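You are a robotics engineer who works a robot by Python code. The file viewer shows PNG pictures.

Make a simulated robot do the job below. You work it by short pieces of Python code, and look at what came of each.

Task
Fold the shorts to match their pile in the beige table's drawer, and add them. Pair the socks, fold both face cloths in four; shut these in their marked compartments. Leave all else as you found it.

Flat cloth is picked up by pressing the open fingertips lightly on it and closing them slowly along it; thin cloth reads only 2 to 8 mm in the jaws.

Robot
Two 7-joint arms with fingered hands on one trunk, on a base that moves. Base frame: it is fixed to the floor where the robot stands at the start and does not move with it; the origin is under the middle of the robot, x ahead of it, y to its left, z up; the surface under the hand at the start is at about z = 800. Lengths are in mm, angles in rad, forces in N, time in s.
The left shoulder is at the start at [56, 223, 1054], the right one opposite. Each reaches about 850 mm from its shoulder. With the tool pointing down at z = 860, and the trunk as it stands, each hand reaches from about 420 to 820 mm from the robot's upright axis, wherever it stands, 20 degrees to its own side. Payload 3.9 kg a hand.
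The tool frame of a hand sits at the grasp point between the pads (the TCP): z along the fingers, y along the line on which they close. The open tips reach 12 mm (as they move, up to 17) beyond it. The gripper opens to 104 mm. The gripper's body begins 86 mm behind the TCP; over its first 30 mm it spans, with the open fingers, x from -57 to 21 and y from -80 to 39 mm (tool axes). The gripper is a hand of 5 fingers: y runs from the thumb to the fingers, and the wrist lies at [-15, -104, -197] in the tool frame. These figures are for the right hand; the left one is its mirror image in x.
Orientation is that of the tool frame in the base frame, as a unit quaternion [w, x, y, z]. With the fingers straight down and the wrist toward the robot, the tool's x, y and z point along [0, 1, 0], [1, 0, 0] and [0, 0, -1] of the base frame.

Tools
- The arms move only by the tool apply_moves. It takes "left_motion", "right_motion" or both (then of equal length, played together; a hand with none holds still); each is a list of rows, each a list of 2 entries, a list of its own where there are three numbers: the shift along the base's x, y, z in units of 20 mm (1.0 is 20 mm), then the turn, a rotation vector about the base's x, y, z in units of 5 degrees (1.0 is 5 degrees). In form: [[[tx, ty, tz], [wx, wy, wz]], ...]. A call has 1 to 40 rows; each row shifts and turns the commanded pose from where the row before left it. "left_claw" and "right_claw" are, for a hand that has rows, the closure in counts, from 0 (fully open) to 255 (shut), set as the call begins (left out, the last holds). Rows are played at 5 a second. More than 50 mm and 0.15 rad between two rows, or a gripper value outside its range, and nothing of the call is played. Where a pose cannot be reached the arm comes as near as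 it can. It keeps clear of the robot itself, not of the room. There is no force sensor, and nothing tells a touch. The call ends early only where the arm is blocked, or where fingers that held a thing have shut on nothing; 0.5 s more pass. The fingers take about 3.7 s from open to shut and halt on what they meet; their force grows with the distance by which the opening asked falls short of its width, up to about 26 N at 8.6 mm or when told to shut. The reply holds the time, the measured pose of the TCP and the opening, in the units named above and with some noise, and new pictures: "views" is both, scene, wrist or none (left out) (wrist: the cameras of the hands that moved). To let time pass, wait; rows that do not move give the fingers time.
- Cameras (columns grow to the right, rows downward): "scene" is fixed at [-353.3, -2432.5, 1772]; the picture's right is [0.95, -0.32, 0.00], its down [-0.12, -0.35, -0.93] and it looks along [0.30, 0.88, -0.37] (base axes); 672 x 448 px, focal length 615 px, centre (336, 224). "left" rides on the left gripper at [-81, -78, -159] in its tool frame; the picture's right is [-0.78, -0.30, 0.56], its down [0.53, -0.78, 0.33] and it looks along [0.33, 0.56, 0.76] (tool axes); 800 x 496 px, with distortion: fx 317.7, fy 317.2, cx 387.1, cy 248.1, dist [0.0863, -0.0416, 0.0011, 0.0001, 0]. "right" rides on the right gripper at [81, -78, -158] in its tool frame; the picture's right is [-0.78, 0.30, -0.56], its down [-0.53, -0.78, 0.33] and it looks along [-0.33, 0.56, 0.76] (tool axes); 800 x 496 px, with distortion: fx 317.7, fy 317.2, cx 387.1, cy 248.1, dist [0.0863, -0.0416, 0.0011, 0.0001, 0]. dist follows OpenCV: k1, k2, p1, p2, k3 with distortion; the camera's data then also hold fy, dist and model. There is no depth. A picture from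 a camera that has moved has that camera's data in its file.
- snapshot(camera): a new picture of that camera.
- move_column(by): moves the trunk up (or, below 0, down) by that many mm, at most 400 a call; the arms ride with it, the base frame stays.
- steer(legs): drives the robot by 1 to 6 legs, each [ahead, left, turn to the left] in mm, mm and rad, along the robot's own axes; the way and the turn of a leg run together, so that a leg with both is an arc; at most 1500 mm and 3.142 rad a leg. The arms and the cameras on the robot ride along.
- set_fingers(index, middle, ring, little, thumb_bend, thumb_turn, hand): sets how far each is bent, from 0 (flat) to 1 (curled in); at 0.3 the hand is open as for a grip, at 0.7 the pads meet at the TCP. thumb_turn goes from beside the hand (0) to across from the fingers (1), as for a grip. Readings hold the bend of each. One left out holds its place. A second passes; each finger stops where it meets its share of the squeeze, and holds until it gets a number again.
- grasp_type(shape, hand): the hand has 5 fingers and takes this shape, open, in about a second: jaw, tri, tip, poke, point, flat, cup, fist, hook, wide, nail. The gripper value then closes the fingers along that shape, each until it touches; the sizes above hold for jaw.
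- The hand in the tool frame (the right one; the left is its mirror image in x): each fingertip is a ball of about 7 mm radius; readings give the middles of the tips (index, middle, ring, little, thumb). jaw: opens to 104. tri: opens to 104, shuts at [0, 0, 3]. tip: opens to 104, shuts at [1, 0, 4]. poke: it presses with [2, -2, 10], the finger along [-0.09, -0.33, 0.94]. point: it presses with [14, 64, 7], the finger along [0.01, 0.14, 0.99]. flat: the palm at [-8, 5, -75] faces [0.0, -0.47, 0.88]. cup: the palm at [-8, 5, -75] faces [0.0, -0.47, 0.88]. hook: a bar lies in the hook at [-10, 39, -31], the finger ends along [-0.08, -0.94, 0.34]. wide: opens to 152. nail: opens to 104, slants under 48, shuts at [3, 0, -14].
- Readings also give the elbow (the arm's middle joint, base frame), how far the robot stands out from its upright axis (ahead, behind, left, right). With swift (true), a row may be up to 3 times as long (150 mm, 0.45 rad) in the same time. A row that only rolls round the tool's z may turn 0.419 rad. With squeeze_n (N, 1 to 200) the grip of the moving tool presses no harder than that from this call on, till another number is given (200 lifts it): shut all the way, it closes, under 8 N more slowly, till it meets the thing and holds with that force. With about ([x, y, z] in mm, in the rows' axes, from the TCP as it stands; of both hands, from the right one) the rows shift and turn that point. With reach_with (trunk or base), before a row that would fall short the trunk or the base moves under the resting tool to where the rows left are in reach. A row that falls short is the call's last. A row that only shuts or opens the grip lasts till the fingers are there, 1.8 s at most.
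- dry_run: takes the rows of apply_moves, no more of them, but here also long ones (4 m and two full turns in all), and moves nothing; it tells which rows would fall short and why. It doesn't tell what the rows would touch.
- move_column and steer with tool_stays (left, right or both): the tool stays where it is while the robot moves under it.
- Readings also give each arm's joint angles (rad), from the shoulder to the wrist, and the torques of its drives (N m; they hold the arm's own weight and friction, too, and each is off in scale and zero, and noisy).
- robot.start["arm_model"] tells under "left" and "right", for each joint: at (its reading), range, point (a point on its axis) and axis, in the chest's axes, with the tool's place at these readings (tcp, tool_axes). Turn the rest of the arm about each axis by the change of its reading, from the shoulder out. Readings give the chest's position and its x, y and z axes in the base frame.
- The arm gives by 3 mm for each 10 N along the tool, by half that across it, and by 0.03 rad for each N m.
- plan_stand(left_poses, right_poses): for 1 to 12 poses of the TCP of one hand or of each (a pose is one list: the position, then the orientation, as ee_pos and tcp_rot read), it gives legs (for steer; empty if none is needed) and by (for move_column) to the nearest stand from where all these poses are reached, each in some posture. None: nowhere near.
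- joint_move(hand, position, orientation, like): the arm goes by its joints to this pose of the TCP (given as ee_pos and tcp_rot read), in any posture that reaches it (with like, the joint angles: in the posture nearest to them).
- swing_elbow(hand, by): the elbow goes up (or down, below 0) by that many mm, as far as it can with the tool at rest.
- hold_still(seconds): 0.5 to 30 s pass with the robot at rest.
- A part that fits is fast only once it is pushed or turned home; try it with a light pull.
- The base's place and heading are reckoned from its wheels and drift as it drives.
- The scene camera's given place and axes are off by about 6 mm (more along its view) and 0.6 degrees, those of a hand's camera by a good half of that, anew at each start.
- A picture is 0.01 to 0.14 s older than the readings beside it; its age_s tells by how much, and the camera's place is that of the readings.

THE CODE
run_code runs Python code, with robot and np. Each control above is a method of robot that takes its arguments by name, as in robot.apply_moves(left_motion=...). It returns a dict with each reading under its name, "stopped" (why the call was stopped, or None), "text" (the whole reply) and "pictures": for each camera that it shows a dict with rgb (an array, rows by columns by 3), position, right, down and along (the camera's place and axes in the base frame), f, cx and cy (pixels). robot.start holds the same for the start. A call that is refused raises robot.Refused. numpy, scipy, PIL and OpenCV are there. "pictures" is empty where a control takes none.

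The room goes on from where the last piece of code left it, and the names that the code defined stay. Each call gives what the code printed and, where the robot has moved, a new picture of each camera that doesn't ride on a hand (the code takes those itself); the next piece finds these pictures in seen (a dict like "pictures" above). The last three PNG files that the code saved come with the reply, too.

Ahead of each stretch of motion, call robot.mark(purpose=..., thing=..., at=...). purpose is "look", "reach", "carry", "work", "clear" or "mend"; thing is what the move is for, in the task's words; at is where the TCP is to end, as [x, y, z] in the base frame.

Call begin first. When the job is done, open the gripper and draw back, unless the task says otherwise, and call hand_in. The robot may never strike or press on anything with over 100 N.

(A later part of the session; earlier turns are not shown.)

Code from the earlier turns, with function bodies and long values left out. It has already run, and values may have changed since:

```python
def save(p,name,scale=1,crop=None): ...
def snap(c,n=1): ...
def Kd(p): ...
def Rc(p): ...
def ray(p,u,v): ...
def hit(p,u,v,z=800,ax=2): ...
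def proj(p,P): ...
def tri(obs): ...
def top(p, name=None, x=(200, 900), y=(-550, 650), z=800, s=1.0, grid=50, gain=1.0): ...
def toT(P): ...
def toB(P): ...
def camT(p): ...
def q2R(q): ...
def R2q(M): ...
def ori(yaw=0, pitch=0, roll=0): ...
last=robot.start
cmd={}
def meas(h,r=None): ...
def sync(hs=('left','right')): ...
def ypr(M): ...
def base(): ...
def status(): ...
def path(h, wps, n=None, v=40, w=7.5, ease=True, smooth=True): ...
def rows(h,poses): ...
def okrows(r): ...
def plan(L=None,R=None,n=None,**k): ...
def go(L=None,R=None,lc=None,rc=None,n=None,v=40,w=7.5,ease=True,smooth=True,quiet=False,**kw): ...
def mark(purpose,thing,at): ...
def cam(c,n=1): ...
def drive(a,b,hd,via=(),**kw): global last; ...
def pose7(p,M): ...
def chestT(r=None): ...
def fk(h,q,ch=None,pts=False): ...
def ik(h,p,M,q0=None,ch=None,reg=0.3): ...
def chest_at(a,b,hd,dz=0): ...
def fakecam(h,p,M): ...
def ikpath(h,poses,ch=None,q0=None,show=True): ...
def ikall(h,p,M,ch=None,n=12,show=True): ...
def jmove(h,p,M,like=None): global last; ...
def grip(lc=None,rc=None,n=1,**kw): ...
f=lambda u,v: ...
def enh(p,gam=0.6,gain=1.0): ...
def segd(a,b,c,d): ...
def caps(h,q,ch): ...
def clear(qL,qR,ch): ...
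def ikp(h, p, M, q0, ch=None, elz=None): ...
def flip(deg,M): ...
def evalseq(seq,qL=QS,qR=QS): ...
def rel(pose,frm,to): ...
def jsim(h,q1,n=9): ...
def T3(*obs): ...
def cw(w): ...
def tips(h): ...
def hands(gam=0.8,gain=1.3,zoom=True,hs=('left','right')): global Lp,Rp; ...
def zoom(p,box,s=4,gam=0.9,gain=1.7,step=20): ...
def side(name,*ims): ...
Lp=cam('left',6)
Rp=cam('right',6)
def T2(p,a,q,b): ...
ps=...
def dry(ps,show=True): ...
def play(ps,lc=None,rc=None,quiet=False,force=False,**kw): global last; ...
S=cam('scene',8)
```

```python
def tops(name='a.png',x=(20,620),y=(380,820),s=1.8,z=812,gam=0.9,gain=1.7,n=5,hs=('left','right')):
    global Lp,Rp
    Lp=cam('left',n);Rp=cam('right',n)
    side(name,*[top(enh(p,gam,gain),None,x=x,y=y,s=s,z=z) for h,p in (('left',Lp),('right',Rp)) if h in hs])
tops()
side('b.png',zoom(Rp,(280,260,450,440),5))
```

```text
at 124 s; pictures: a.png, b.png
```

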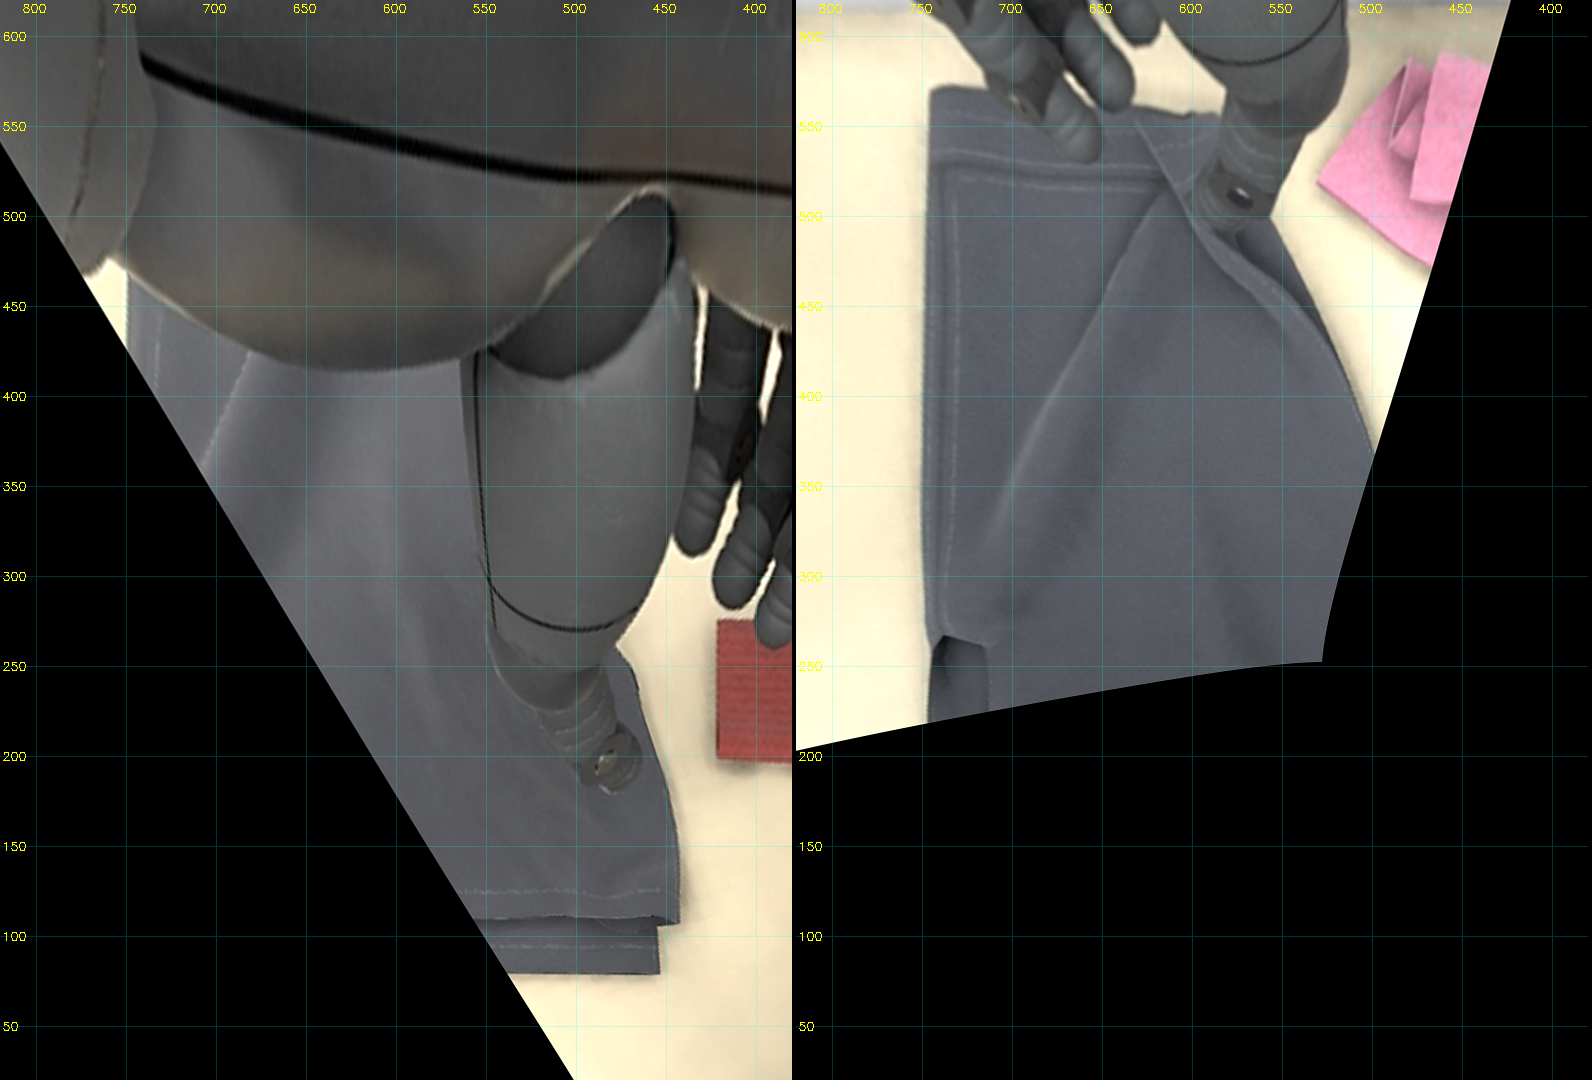

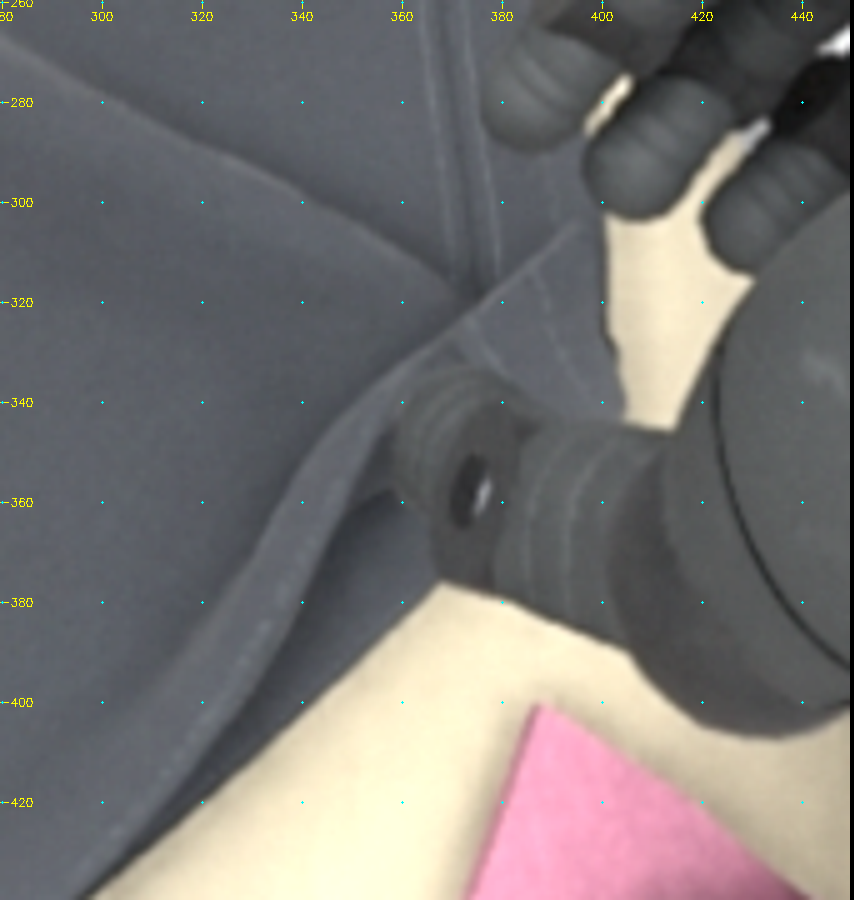

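```python
mark('mend','shorts',[525,555,830])
M=ori(62,3)
go(L=[([200,600,940],ori(-25,0))],R=[([505,662,880],M),([520,662,832],M)],rc=cw(6),lc=cw(70),v=35,quiet=True)
print(tips('right').round())
go(R=[([522,640,827],M),([526,585,827],M),([526,556,829],M),([505,535,870],M),([400,520,940],ori(45))],v=20)
tops(hs=('left','right'))
```

```text
[[519. 674. 828.]
 [534. 666. 828.]
 [550. 659. 832.]
 [564. 652. 844.]
 [515. 652. 828.]]
t 129.5 stopped None base [-238.5  384.7   43.9] trunk [-179.0, 212.0]
left [200.5 600.2 938.9] [-24.9  -0.   -0.1] err [ 0.5  0.2 -1.1] w 70.7 jaw elb [-138.  829. 1095.] q [ 1.84  0.14 -1.45  1.56  1.52 -1.08  0.26]
right [399.9 520.4 940. ] [45.1 -0.   0. ] err [-0.1  0.4 -0. ] w 5.2 jaw elb [ 266.  161. 1032.] q [ 1.51  1.13 -1.02  1.8   1.2  -1.4   0.58]
at 129 s; pictures: scene, a.png
```

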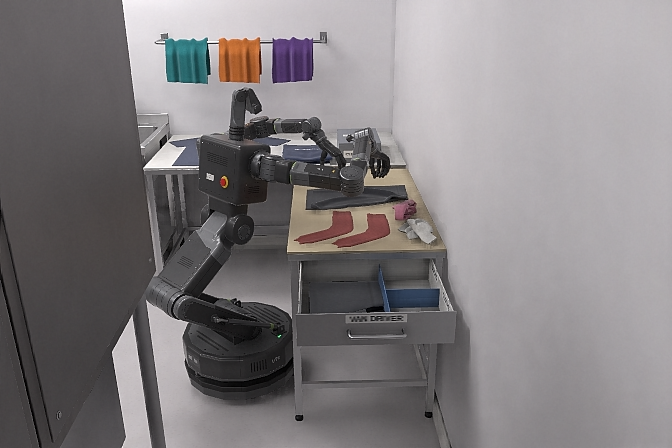

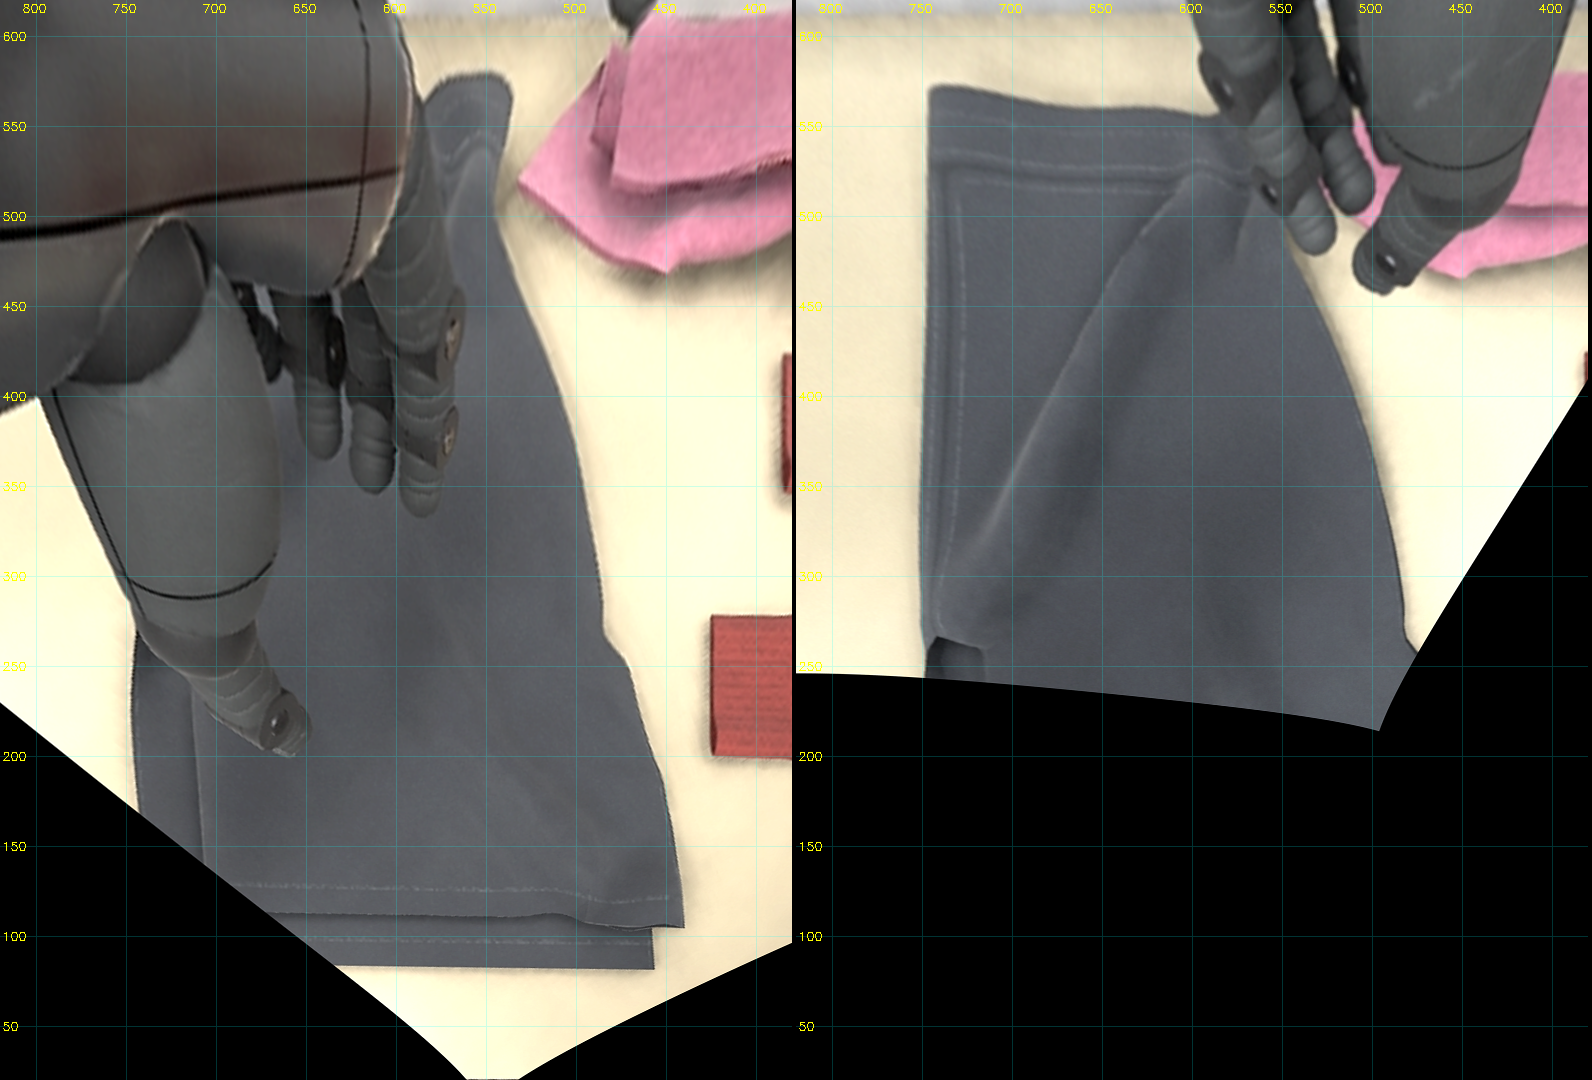

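```python
ML=ori(-8,0,-8);MR=ori(10,0,8)
gL=np.array([292,696,0.]); gR=np.array([292,513,0.])
b0=tuple(base()); s3=(-305,500,0)
evalseq([(b0,(gL+[0,0,815],ML),(gR+[0,0,815],MR)),(b0,(gL+[0,-60,1080],ML),(gR+[0,-60,1080],MR)),(s3,(gL+[0,-60,1080],ML),(gR+[0,-60,1080],MR))],last['left_joint angles'],last['right_joint angles'])
mark('reach','shorts',gR+[0,0,815])
go(L=[(gL+[-10,0,870],ML),(gL+[0,0,835],ML),(gL+[0,0,824],ML)],R=[(gR+[35,0,865],MR),(gR+[26,-3,826],MR),(gR+[0,0,821],MR)],rc=cw(70),v=22)
print(tips('left').round(),tips('right').round(),last['left_joint torques'][:4],last['right_joint torques'][:4])
go(L=[(gL+[0,0,814.5],ML)],R=[(gR+[0,0,815],MR)],n=2)
print(last['left_joint torques'][:4],last['right_joint torques'][:4])
hands(gam=0.9,gain=1.6,zoom=False)
```

```text
(np.float64(-238.5), np.float64(384.7), np.float64(43.9)) L 0 [ 1.6 -0.  -1.4  1.   1.4 -1.   0.1] [-106.  794.  999.] R 0 [ 1.4  1.1 -1.4  2.2  0.8 -1.5  1.7] [ 264.  158. 1013.] ((42, 'cam', 'cam'), (238, 'Lfore'))
(np.float64(-238.5), np.float64(384.7), np.float64(43.9)) L 0 [ 2.1 -0.2 -1.3  0.8  1.7 -1.3  0.1] [ -84.  740. 1162.] R 0 [ 2.3  1.2 -1.5  2.1  1.5 -1.8  1.4] [ 243.  127. 1136.] ((42, 'cam', 'cam'), (187, 'Lfore'))
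(-305, 500, 0) L 0 [ 2.1  0.6 -1.4  1.5  1.5 -1.4  0.8] [  10.  901. 1154.] R 0 [ 2.1  0.4 -1.4  1.4  1.5 -1.4  0.9] [  36.  159. 1168.] ((42, 'cam', 'cam'), (270, 'Rfore'))
t 132.0 stopped None base [-238.5  384.7   43.9] trunk [-179.0, 212.0]
left [292.  696.1 823.4] [-8.1 -0.3 -8. ] err [-0.   0.1 -0.6] w 70.7 jaw elb [-107.  800. 1022.] q [ 1.63  0.01 -1.51  1.    1.53 -0.91  0.1 ]
right [292.1 513.5 821.1] [10.3  0.1  8.1] err [0.1 0.5 0.1] w 72.0 jaw elb [259. 158. 988.] q [ 1.25  1.12 -1.16  2.26  0.73 -1.6   1.67]
[[333. 684. 819.]
 [335. 700. 817.]
 [338. 717. 818.]
 [342. 734. 830.]
 [249. 702. 821.]] [[332. 526. 818.]
 [336. 511. 815.]
 [338. 495. 817.]
 [342. 478. 828.]
 [250. 506. 819.]] [25.76, 0.46, 7.43, 1.87] [15.32, 4.1, 5.5, 2.19]
t 132.8 stopped None base [-238.5  384.7   43.9] trunk [-179.0, 212.0]
left [292.4 695.9 816.8] [-8.1  0.3 -7.8] err [ 0.4 -0.1  2.3] w 70.7 jaw elb [-107.  799. 1017.] q [ 1.62  0.01 -1.51  1.    1.52 -0.9   0.1 ]
right [292.1 513.5 816.6] [10.5  0.3  8.2] err [0.1 0.5 1.6] w 72.0 jaw elb [258. 157. 986.] q [ 1.24  1.12 -1.17  2.26  0.72 -1.59  1.68]
[22.92, 1.28, 5.78, 1.38] [13.62, 3.19, 3.96, 1.77]
at 133 s; pictures: scene, l.png, r.png
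```

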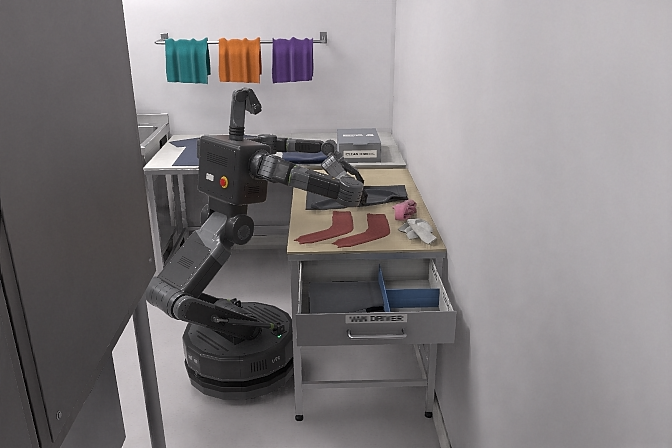

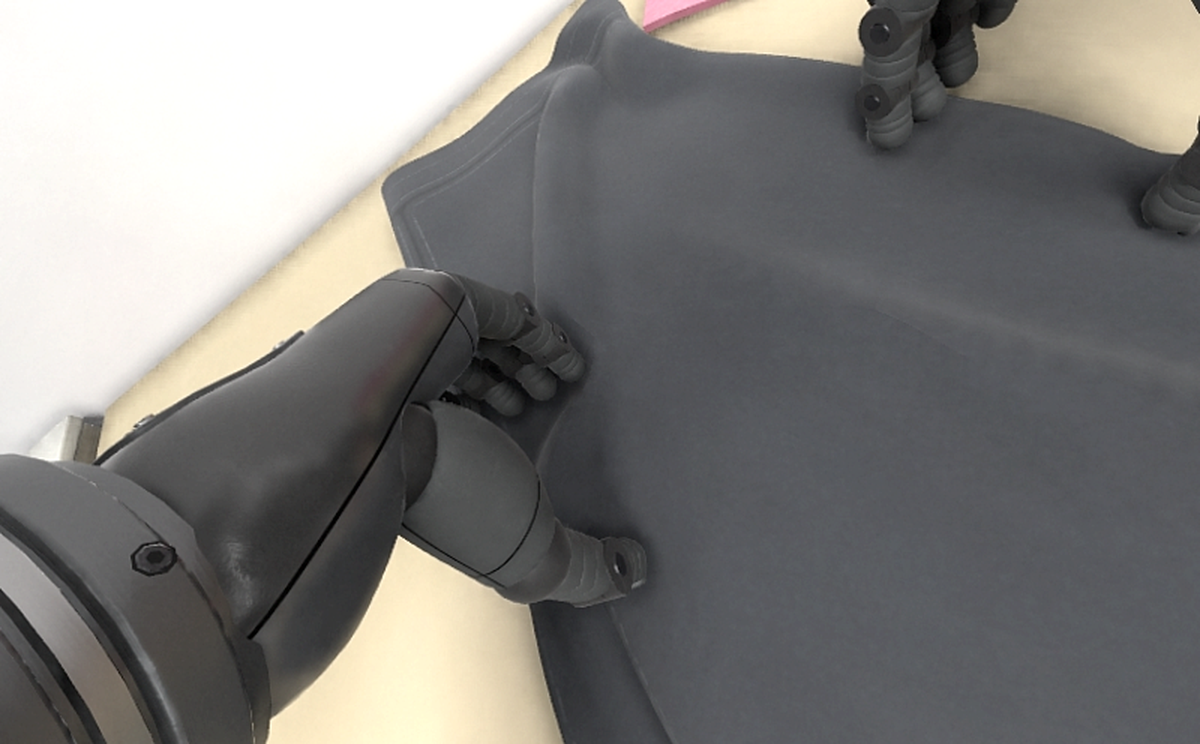

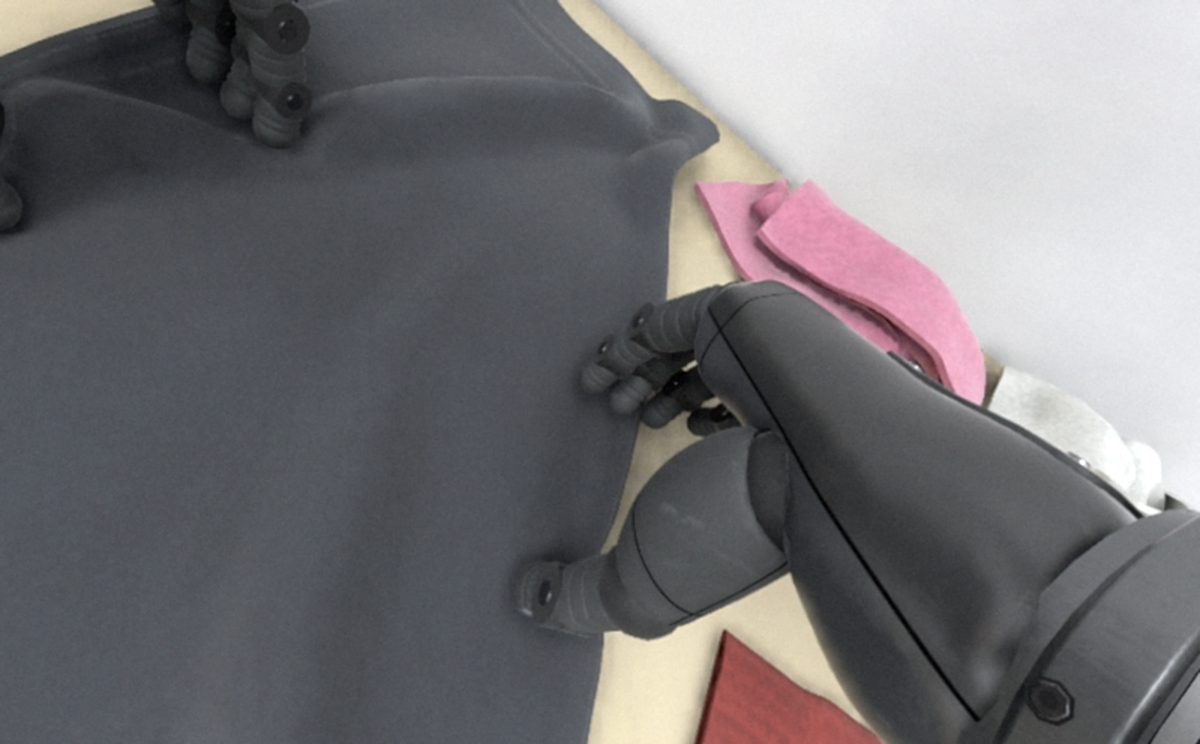

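```python
ML=ori(-8,1.5,-7);MR=ori(10,1.5,7)
mark('work','shorts',gR+[0,0,900])
go(L=[(gL+[0,0,813.5],ML)],R=[(gR+[0,0,813.5],MR)],n=1,quiet=True)
grip(255,255,n=12)
print(last['left_fingertips'],last['right_fingertips'])
hands(gam=0.9,gain=1.6,zoom=False); La,Ra=Lp,Rp
side('a.png',zoom(La,(250,0,800,496),1.5,step=100),zoom(Ra,(0,0,550,496),1.5,step=100))
go(L=[(gL+[0,0,900],ML)],R=[(gR+[0,0,900],MR)],v=20)
hands(gam=0.9,gain=1.6,zoom=False)
side('b.png',zoom(Lp,(250,0,800,496),1.5,step=100),zoom(Rp,(0,0,550,496),1.5,step=100))
side('a.png',zoom(La,(250,0,800,496),1.5,step=100),zoom(Ra,(0,0,550,496),1.5,step=100))
S=cam('scene',8); save(enh(S,0.7,1.4),'s.png',9,(295,160,425,225))
```

```text
t 139.4 stopped None base [-238.5  384.7   43.9] trunk [-179.0, 212.0]
left [292.6 695.3 818.5] [-8.2  1.8 -7. ] err [ 0.6 -0.7  5. ] w 0.0 jaw elb [-110.  803. 1017.] q [ 1.62  0.03 -1.52  1.04  1.49 -0.87  0.13]
right [292.7 513.3 817.5] [10.1  1.8  7.2] err [0.7 0.3 4. ] w 7.8 jaw elb [260. 162. 984.] q [ 1.24  1.1  -1.18  2.26  0.68 -1.63  1.68]
[[-6.2, 1.5, 4.6], [9.9, 1.3, 4.6], [28.4, -0.1, 0.2], [42.7, 2.1, -12.4], [-2.0, -15.1, 3.4]] [[8.3, 14.5, 4.8], [-10.9, 13.1, 5.2], [-27.3, 6.4, 1.3], [-42.5, 7.6, -12.8], [3.8, -1.8, -1.1]]
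t 141.1 stopped None base [-238.5  384.7   43.9] trunk [-179.0, 212.0]
left [293.1 696.  899.6] [-8.1  1.5 -7.2] err [ 1.1 -0.  -0.4] w 0.0 jaw elb [-110.  804. 1061.] q [ 1.74  0.03 -1.45  1.04  1.56 -0.99  0.14]
right [292.6 513.1 900. ] [10.2  1.4  6.9] err [ 0.6  0.1 -0. ] w 3.4 jaw elb [ 269.  176. 1010.] q [ 1.4   1.08 -1.04  2.26  0.9  -1.8   1.6 ]
at 142 s; pictures: scene, b.png, a.png, s.png
```

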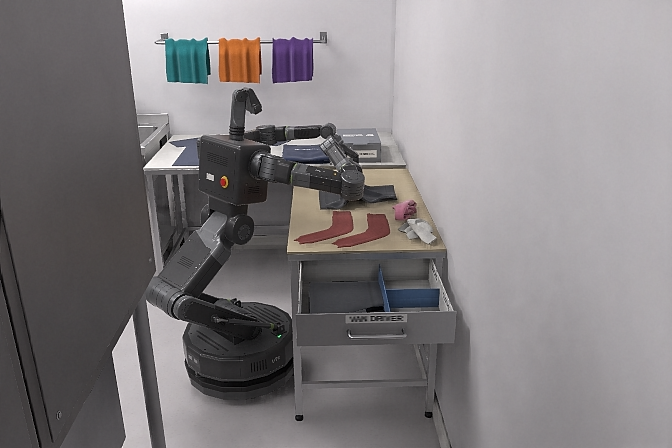

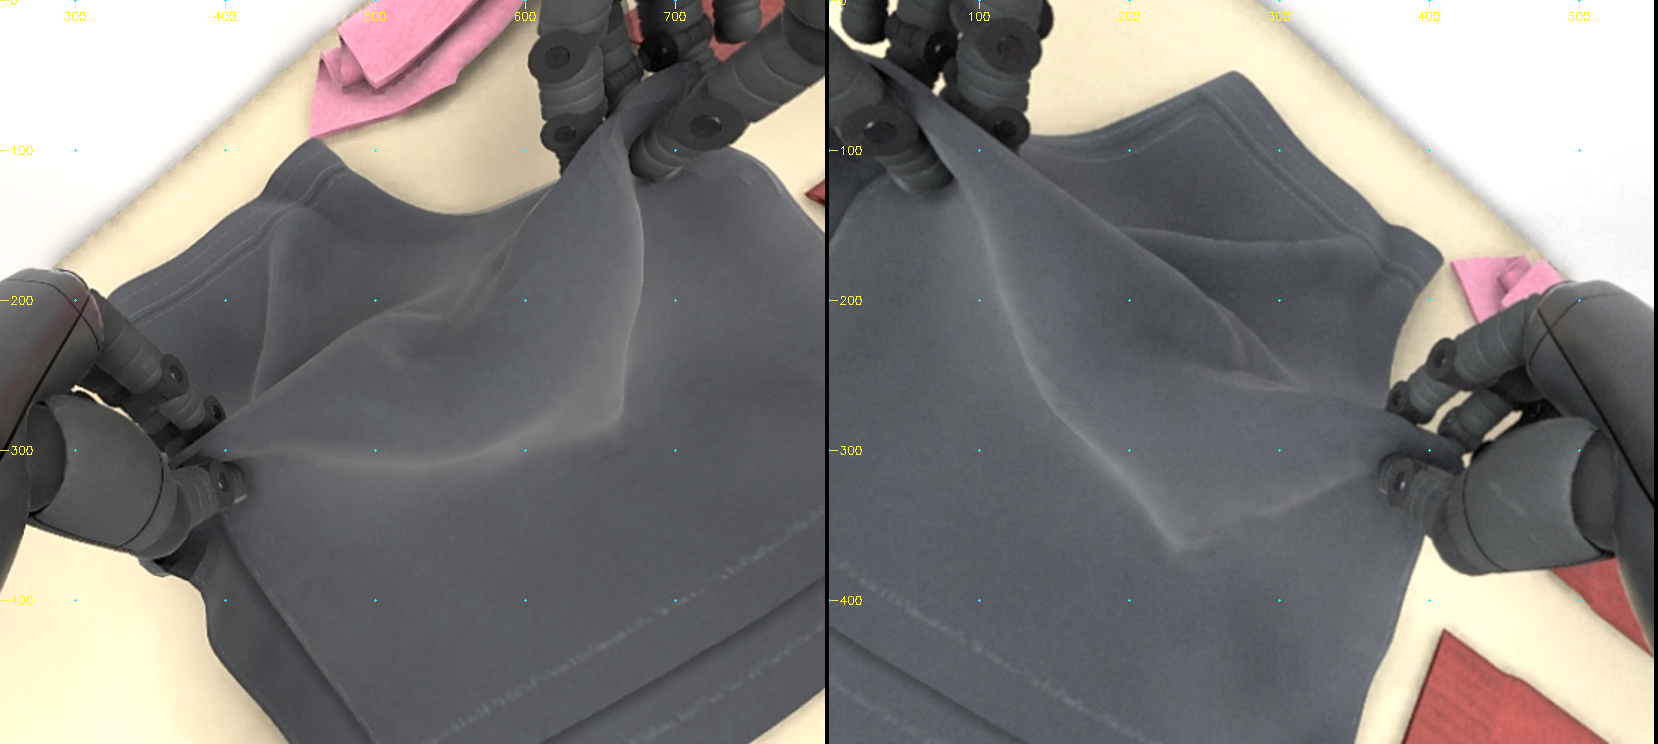

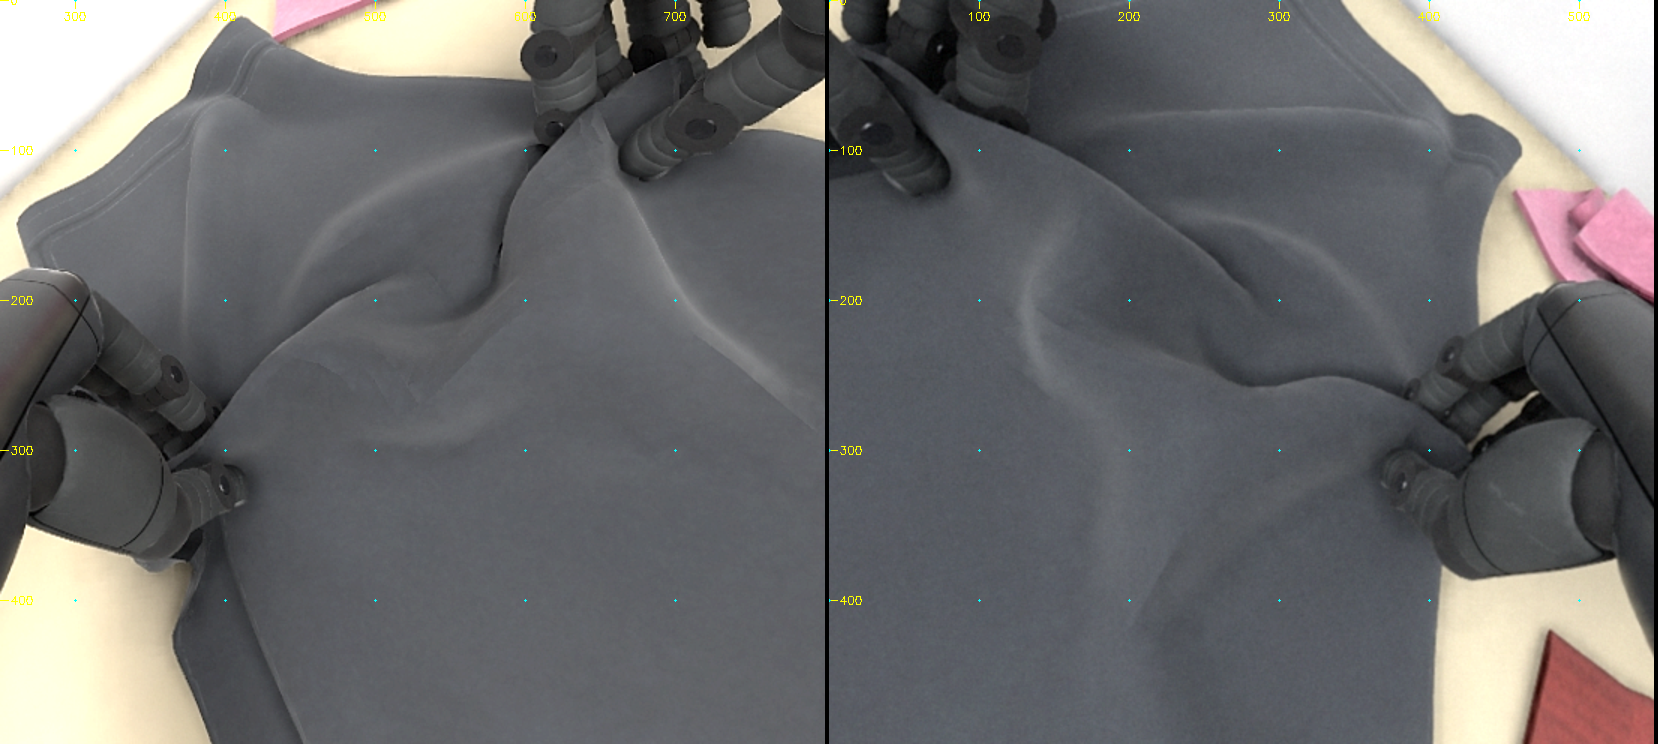

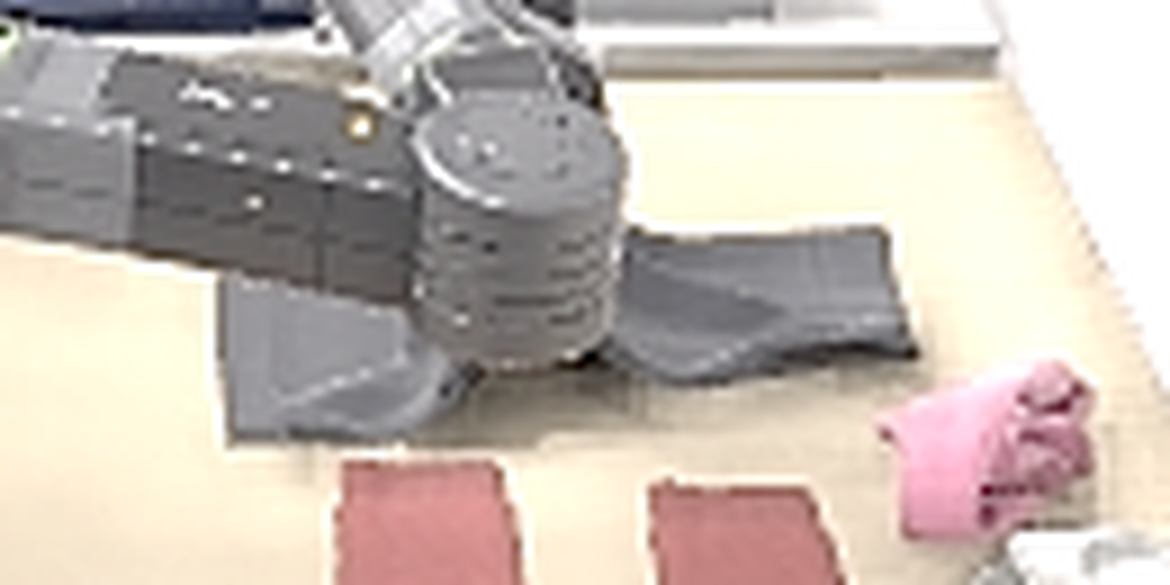

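```python
ML=ori(-5,0,-6);MR=ori(7,0,6)
mark('carry','shorts',[115,-240,708])
go(L=[(gL+[0,0,1000],ML),(gL+[-5,-50,1075],ML)],R=[(gR+[0,-7,1000],MR),(gR+[-5,-59,1075],MR)],v=30)
drive(-308,500,0,tool_stays='both')
hands(gam=0.9,gain=1.5,zoom=False)
S=cam('scene',8); save(enh(S,0.7,1.3),'s.png',6,(280,110,440,240))
```

```text
t 143.7 stopped None base [-238.5  384.7   43.9] trunk [-179.0, 212.0]
left [ 287.9  644.5 1074.1] [-5.2  0.1 -6.2] err [ 0.9 -1.5 -0.9] w 0.0 jaw elb [-100.  752. 1179.] q [ 2.12 -0.11 -1.46  0.88  1.8  -1.2   0.23]
right [ 286.6  455.9 1075.2] [ 7.2 -0.2  6.1] err [-0.4  1.9  0.2] w 0.0 jaw elb [ 251.  146. 1135.] q [ 2.25  1.14 -1.37  2.11  1.43 -1.94  1.51]
t 150.8 stopped None base [-310.4  499.6   -2. ] trunk [-178.0, 213.0]
left [ 290.9  625.4 1074.5] [-6.8 -0.2 -6.1] err [0. 0. 0.] w 0.0 jaw elb [  -2.  895. 1191.] q [ 2.26  0.64 -1.67  1.5   1.58 -1.3   0.85]
right [ 283.9  436.6 1076.3] [5.2 0.2 6.1] err [0. 0. 0.] w 0.0 jaw elb [  25.  155. 1161.] q [ 2.08  0.41 -1.38  1.42  1.38 -1.46  0.94]
at 152 s; pictures: scene, l.png, r.png, s.png
```

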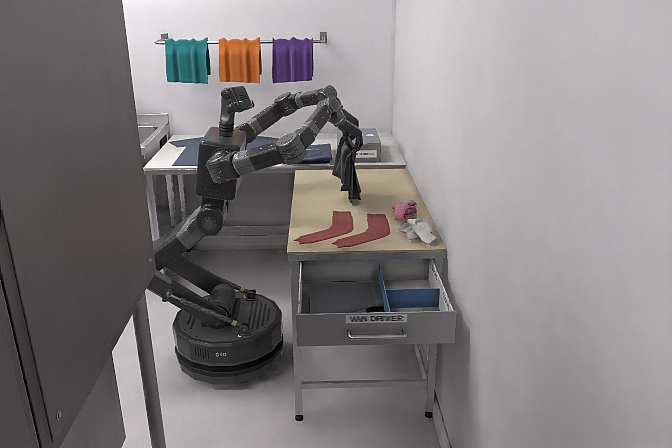

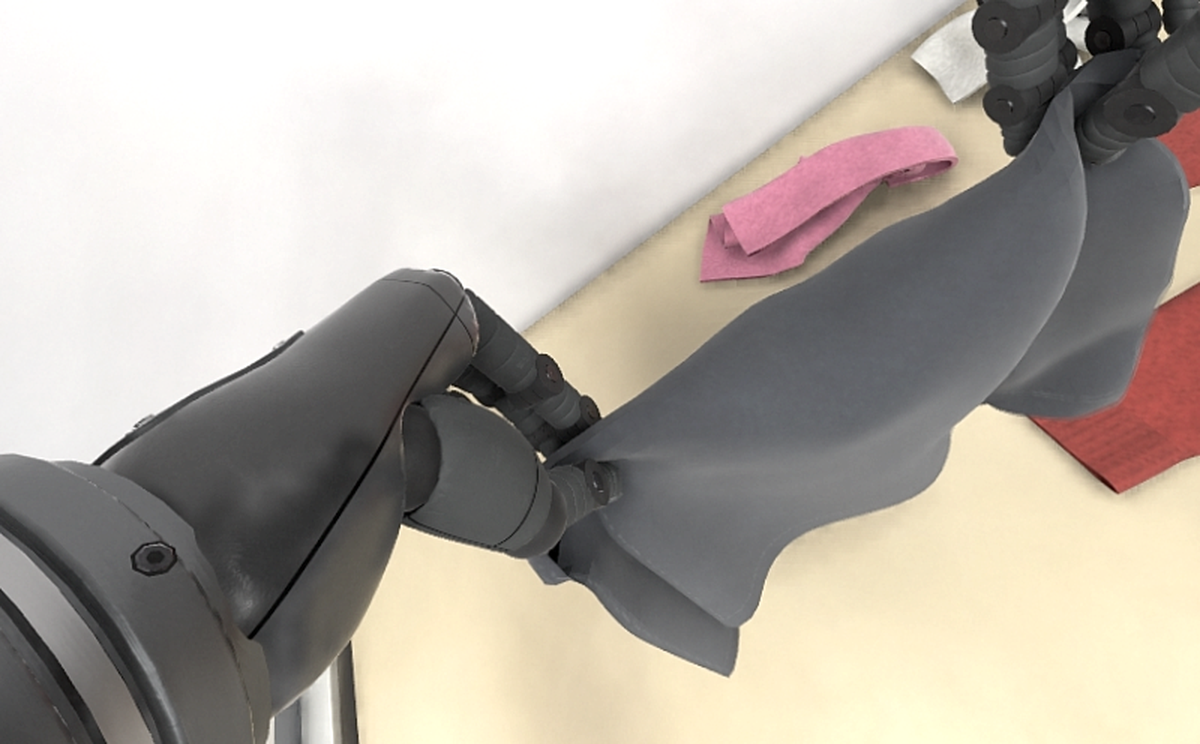

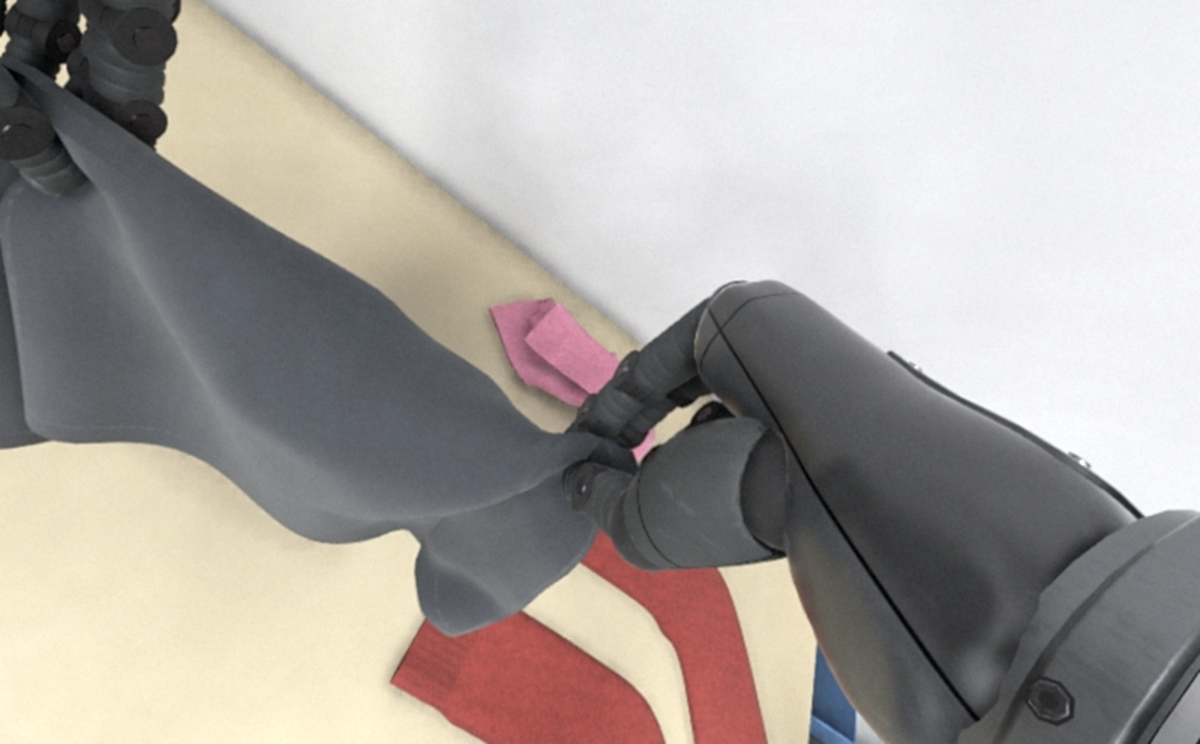

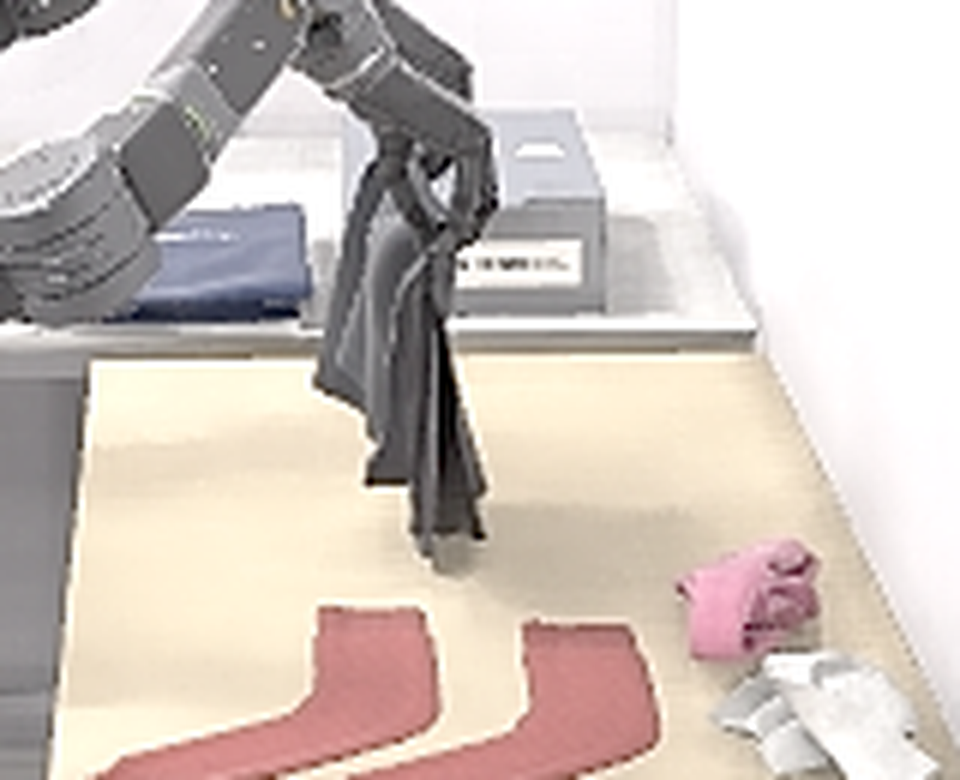

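```python
drive(-305,-170,0)
hands(gam=0.8,gain=1.4,zoom=False)
S=cam('scene',8); save(enh(S,0.7,1.3),'s.png',5,(280,170,480,350))
```

```text
t 156.0 stopped None base [-301.4 -175.7    0.8] trunk [-178.0, 213.0]
left [ 293.9  -19.5 1075.2] [-3.9 -0.1 -6.1] err [0. 0. 0.] w 0.0 jaw elb [ -12.  234. 1191.] q [ 2.26  0.64 -1.67  1.5   1.58 -1.3   0.85]
right [ 296.  -206.8 1077.7] [8.2 0.2 5.9] err [0. 0. 0.] w 0.0 jaw elb [  51. -502. 1162.] q [ 2.08  0.4  -1.38  1.42  1.38 -1.46  0.94]
at 157 s; pictures: scene, l.png, r.png, s.png
```

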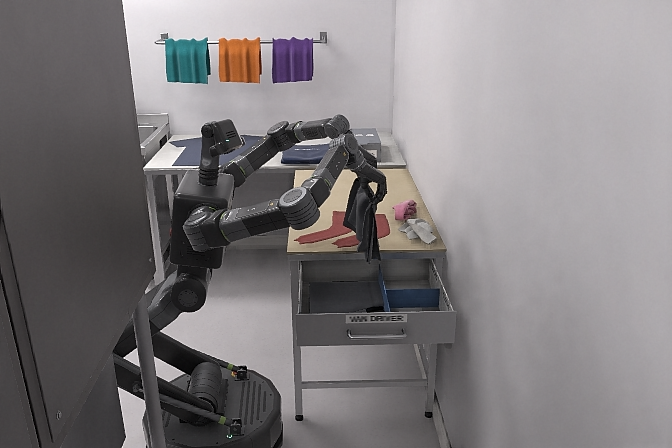

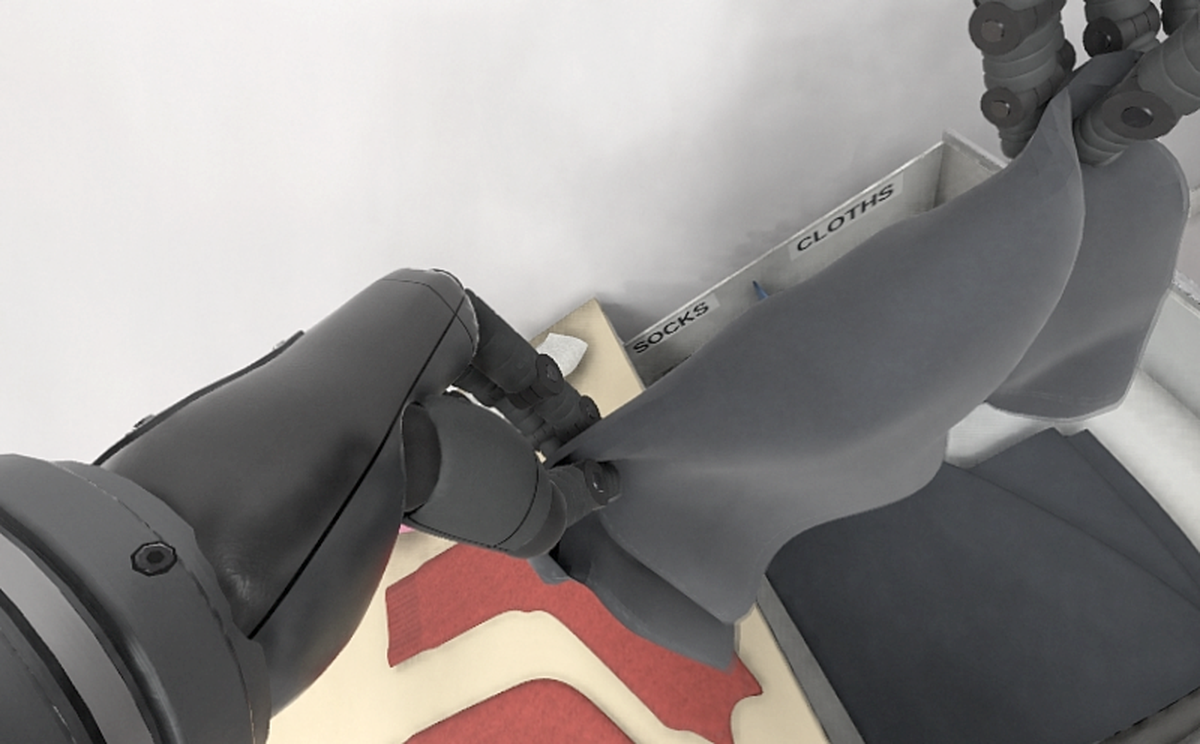

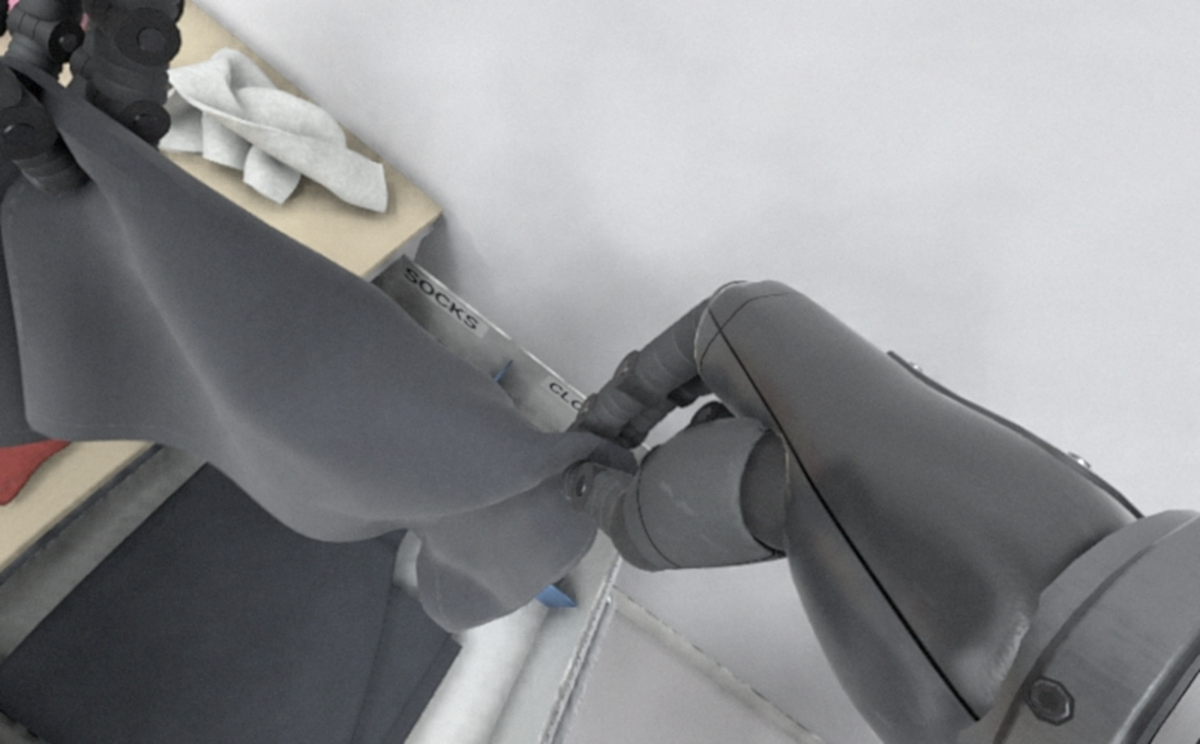

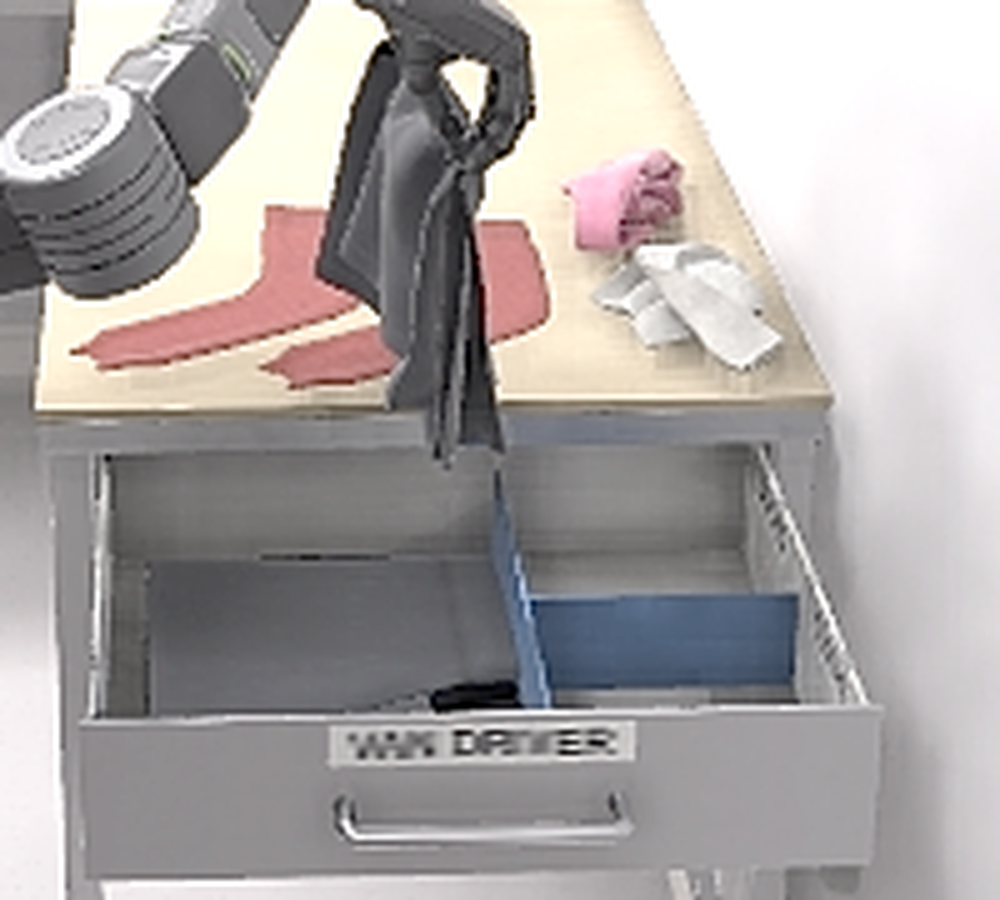

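```python
print('table corner',T3((Lp,1.5,595,298),(Rp,1.5,441,209)),hit(Lp,595/1.5,298/1.5,801).round(),hit(Rp,441/1.5,209/1.5,801).round())
print('edge',hit(Rp,0,573/1.5,801).round(),hit(Rp,150/1.5,443/1.5,801).round(),hit(Lp,830/1.5,740/1.5,801).round())
print('leg corners',T3((Lp,1.5,1087,430),(Rp,1.5,462,646)),T3((Lp,1.5,1051,428),(Rp,1.5,449,632)))
print('cross div',T3((Lp,1.5,754,281),(Rp,1.5,512,360)))
print('div front',hit(Rp,577/1.5,605/1.5,735).round(),'pile rear corner',hit(Rp,0,665/1.5,680).round(),hit(Rp,207/1.5,464/1.5,680).round(),'pile fold',hit(Lp,1105/1.5,740/1.5,680).round(),hit(Lp,1198/1.5,692/1.5,680).round())
print('hem corners',T3((Lp,1.5,745,625),(Rp,1.5,30,428)))
top(enh(Rp,0.8,1.5),'a.png',x=(0,640),y=(-450,150),s=1.3,z=678)
top(enh(Lp,0.8,1.5),'b.png',x=(0,640),y=(-450,150),s=1.3,z=678)
```

```text
table corner (array([573.9, -24.3, 836.6]), [[0.9, 1.1], [0.8, -1.3]]) [609. -19. 801.] [602. -14. 801.]
edge [157.  -8. 801.] [257.  -8. 801.] [158.  -8. 801.]
leg corners (array([ 263.8, -324.6,  652.4]), [[2.1, 1.8], [1.0, -2.0]]) (array([ 270.3, -296.4,  679.5]), [[6.3, 4.3], [2.2, -5.6]])
cross div (array([ 539.7, -183. ,  736.2]), [[0.9, 1.2], [0.8, -1.1]])
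div front [ 339. -393.  735.] pile rear corner [ 97. -15. 680.] [278. -15. 680.] pile fold [  81. -165.  680.] [  79. -239.  680.]
hem corners (array([224.4, -24.7, 959.8]), [[2.8, 4.6], [4.9, -4.2]])
at 157 s; pictures: a.png, b.png
```

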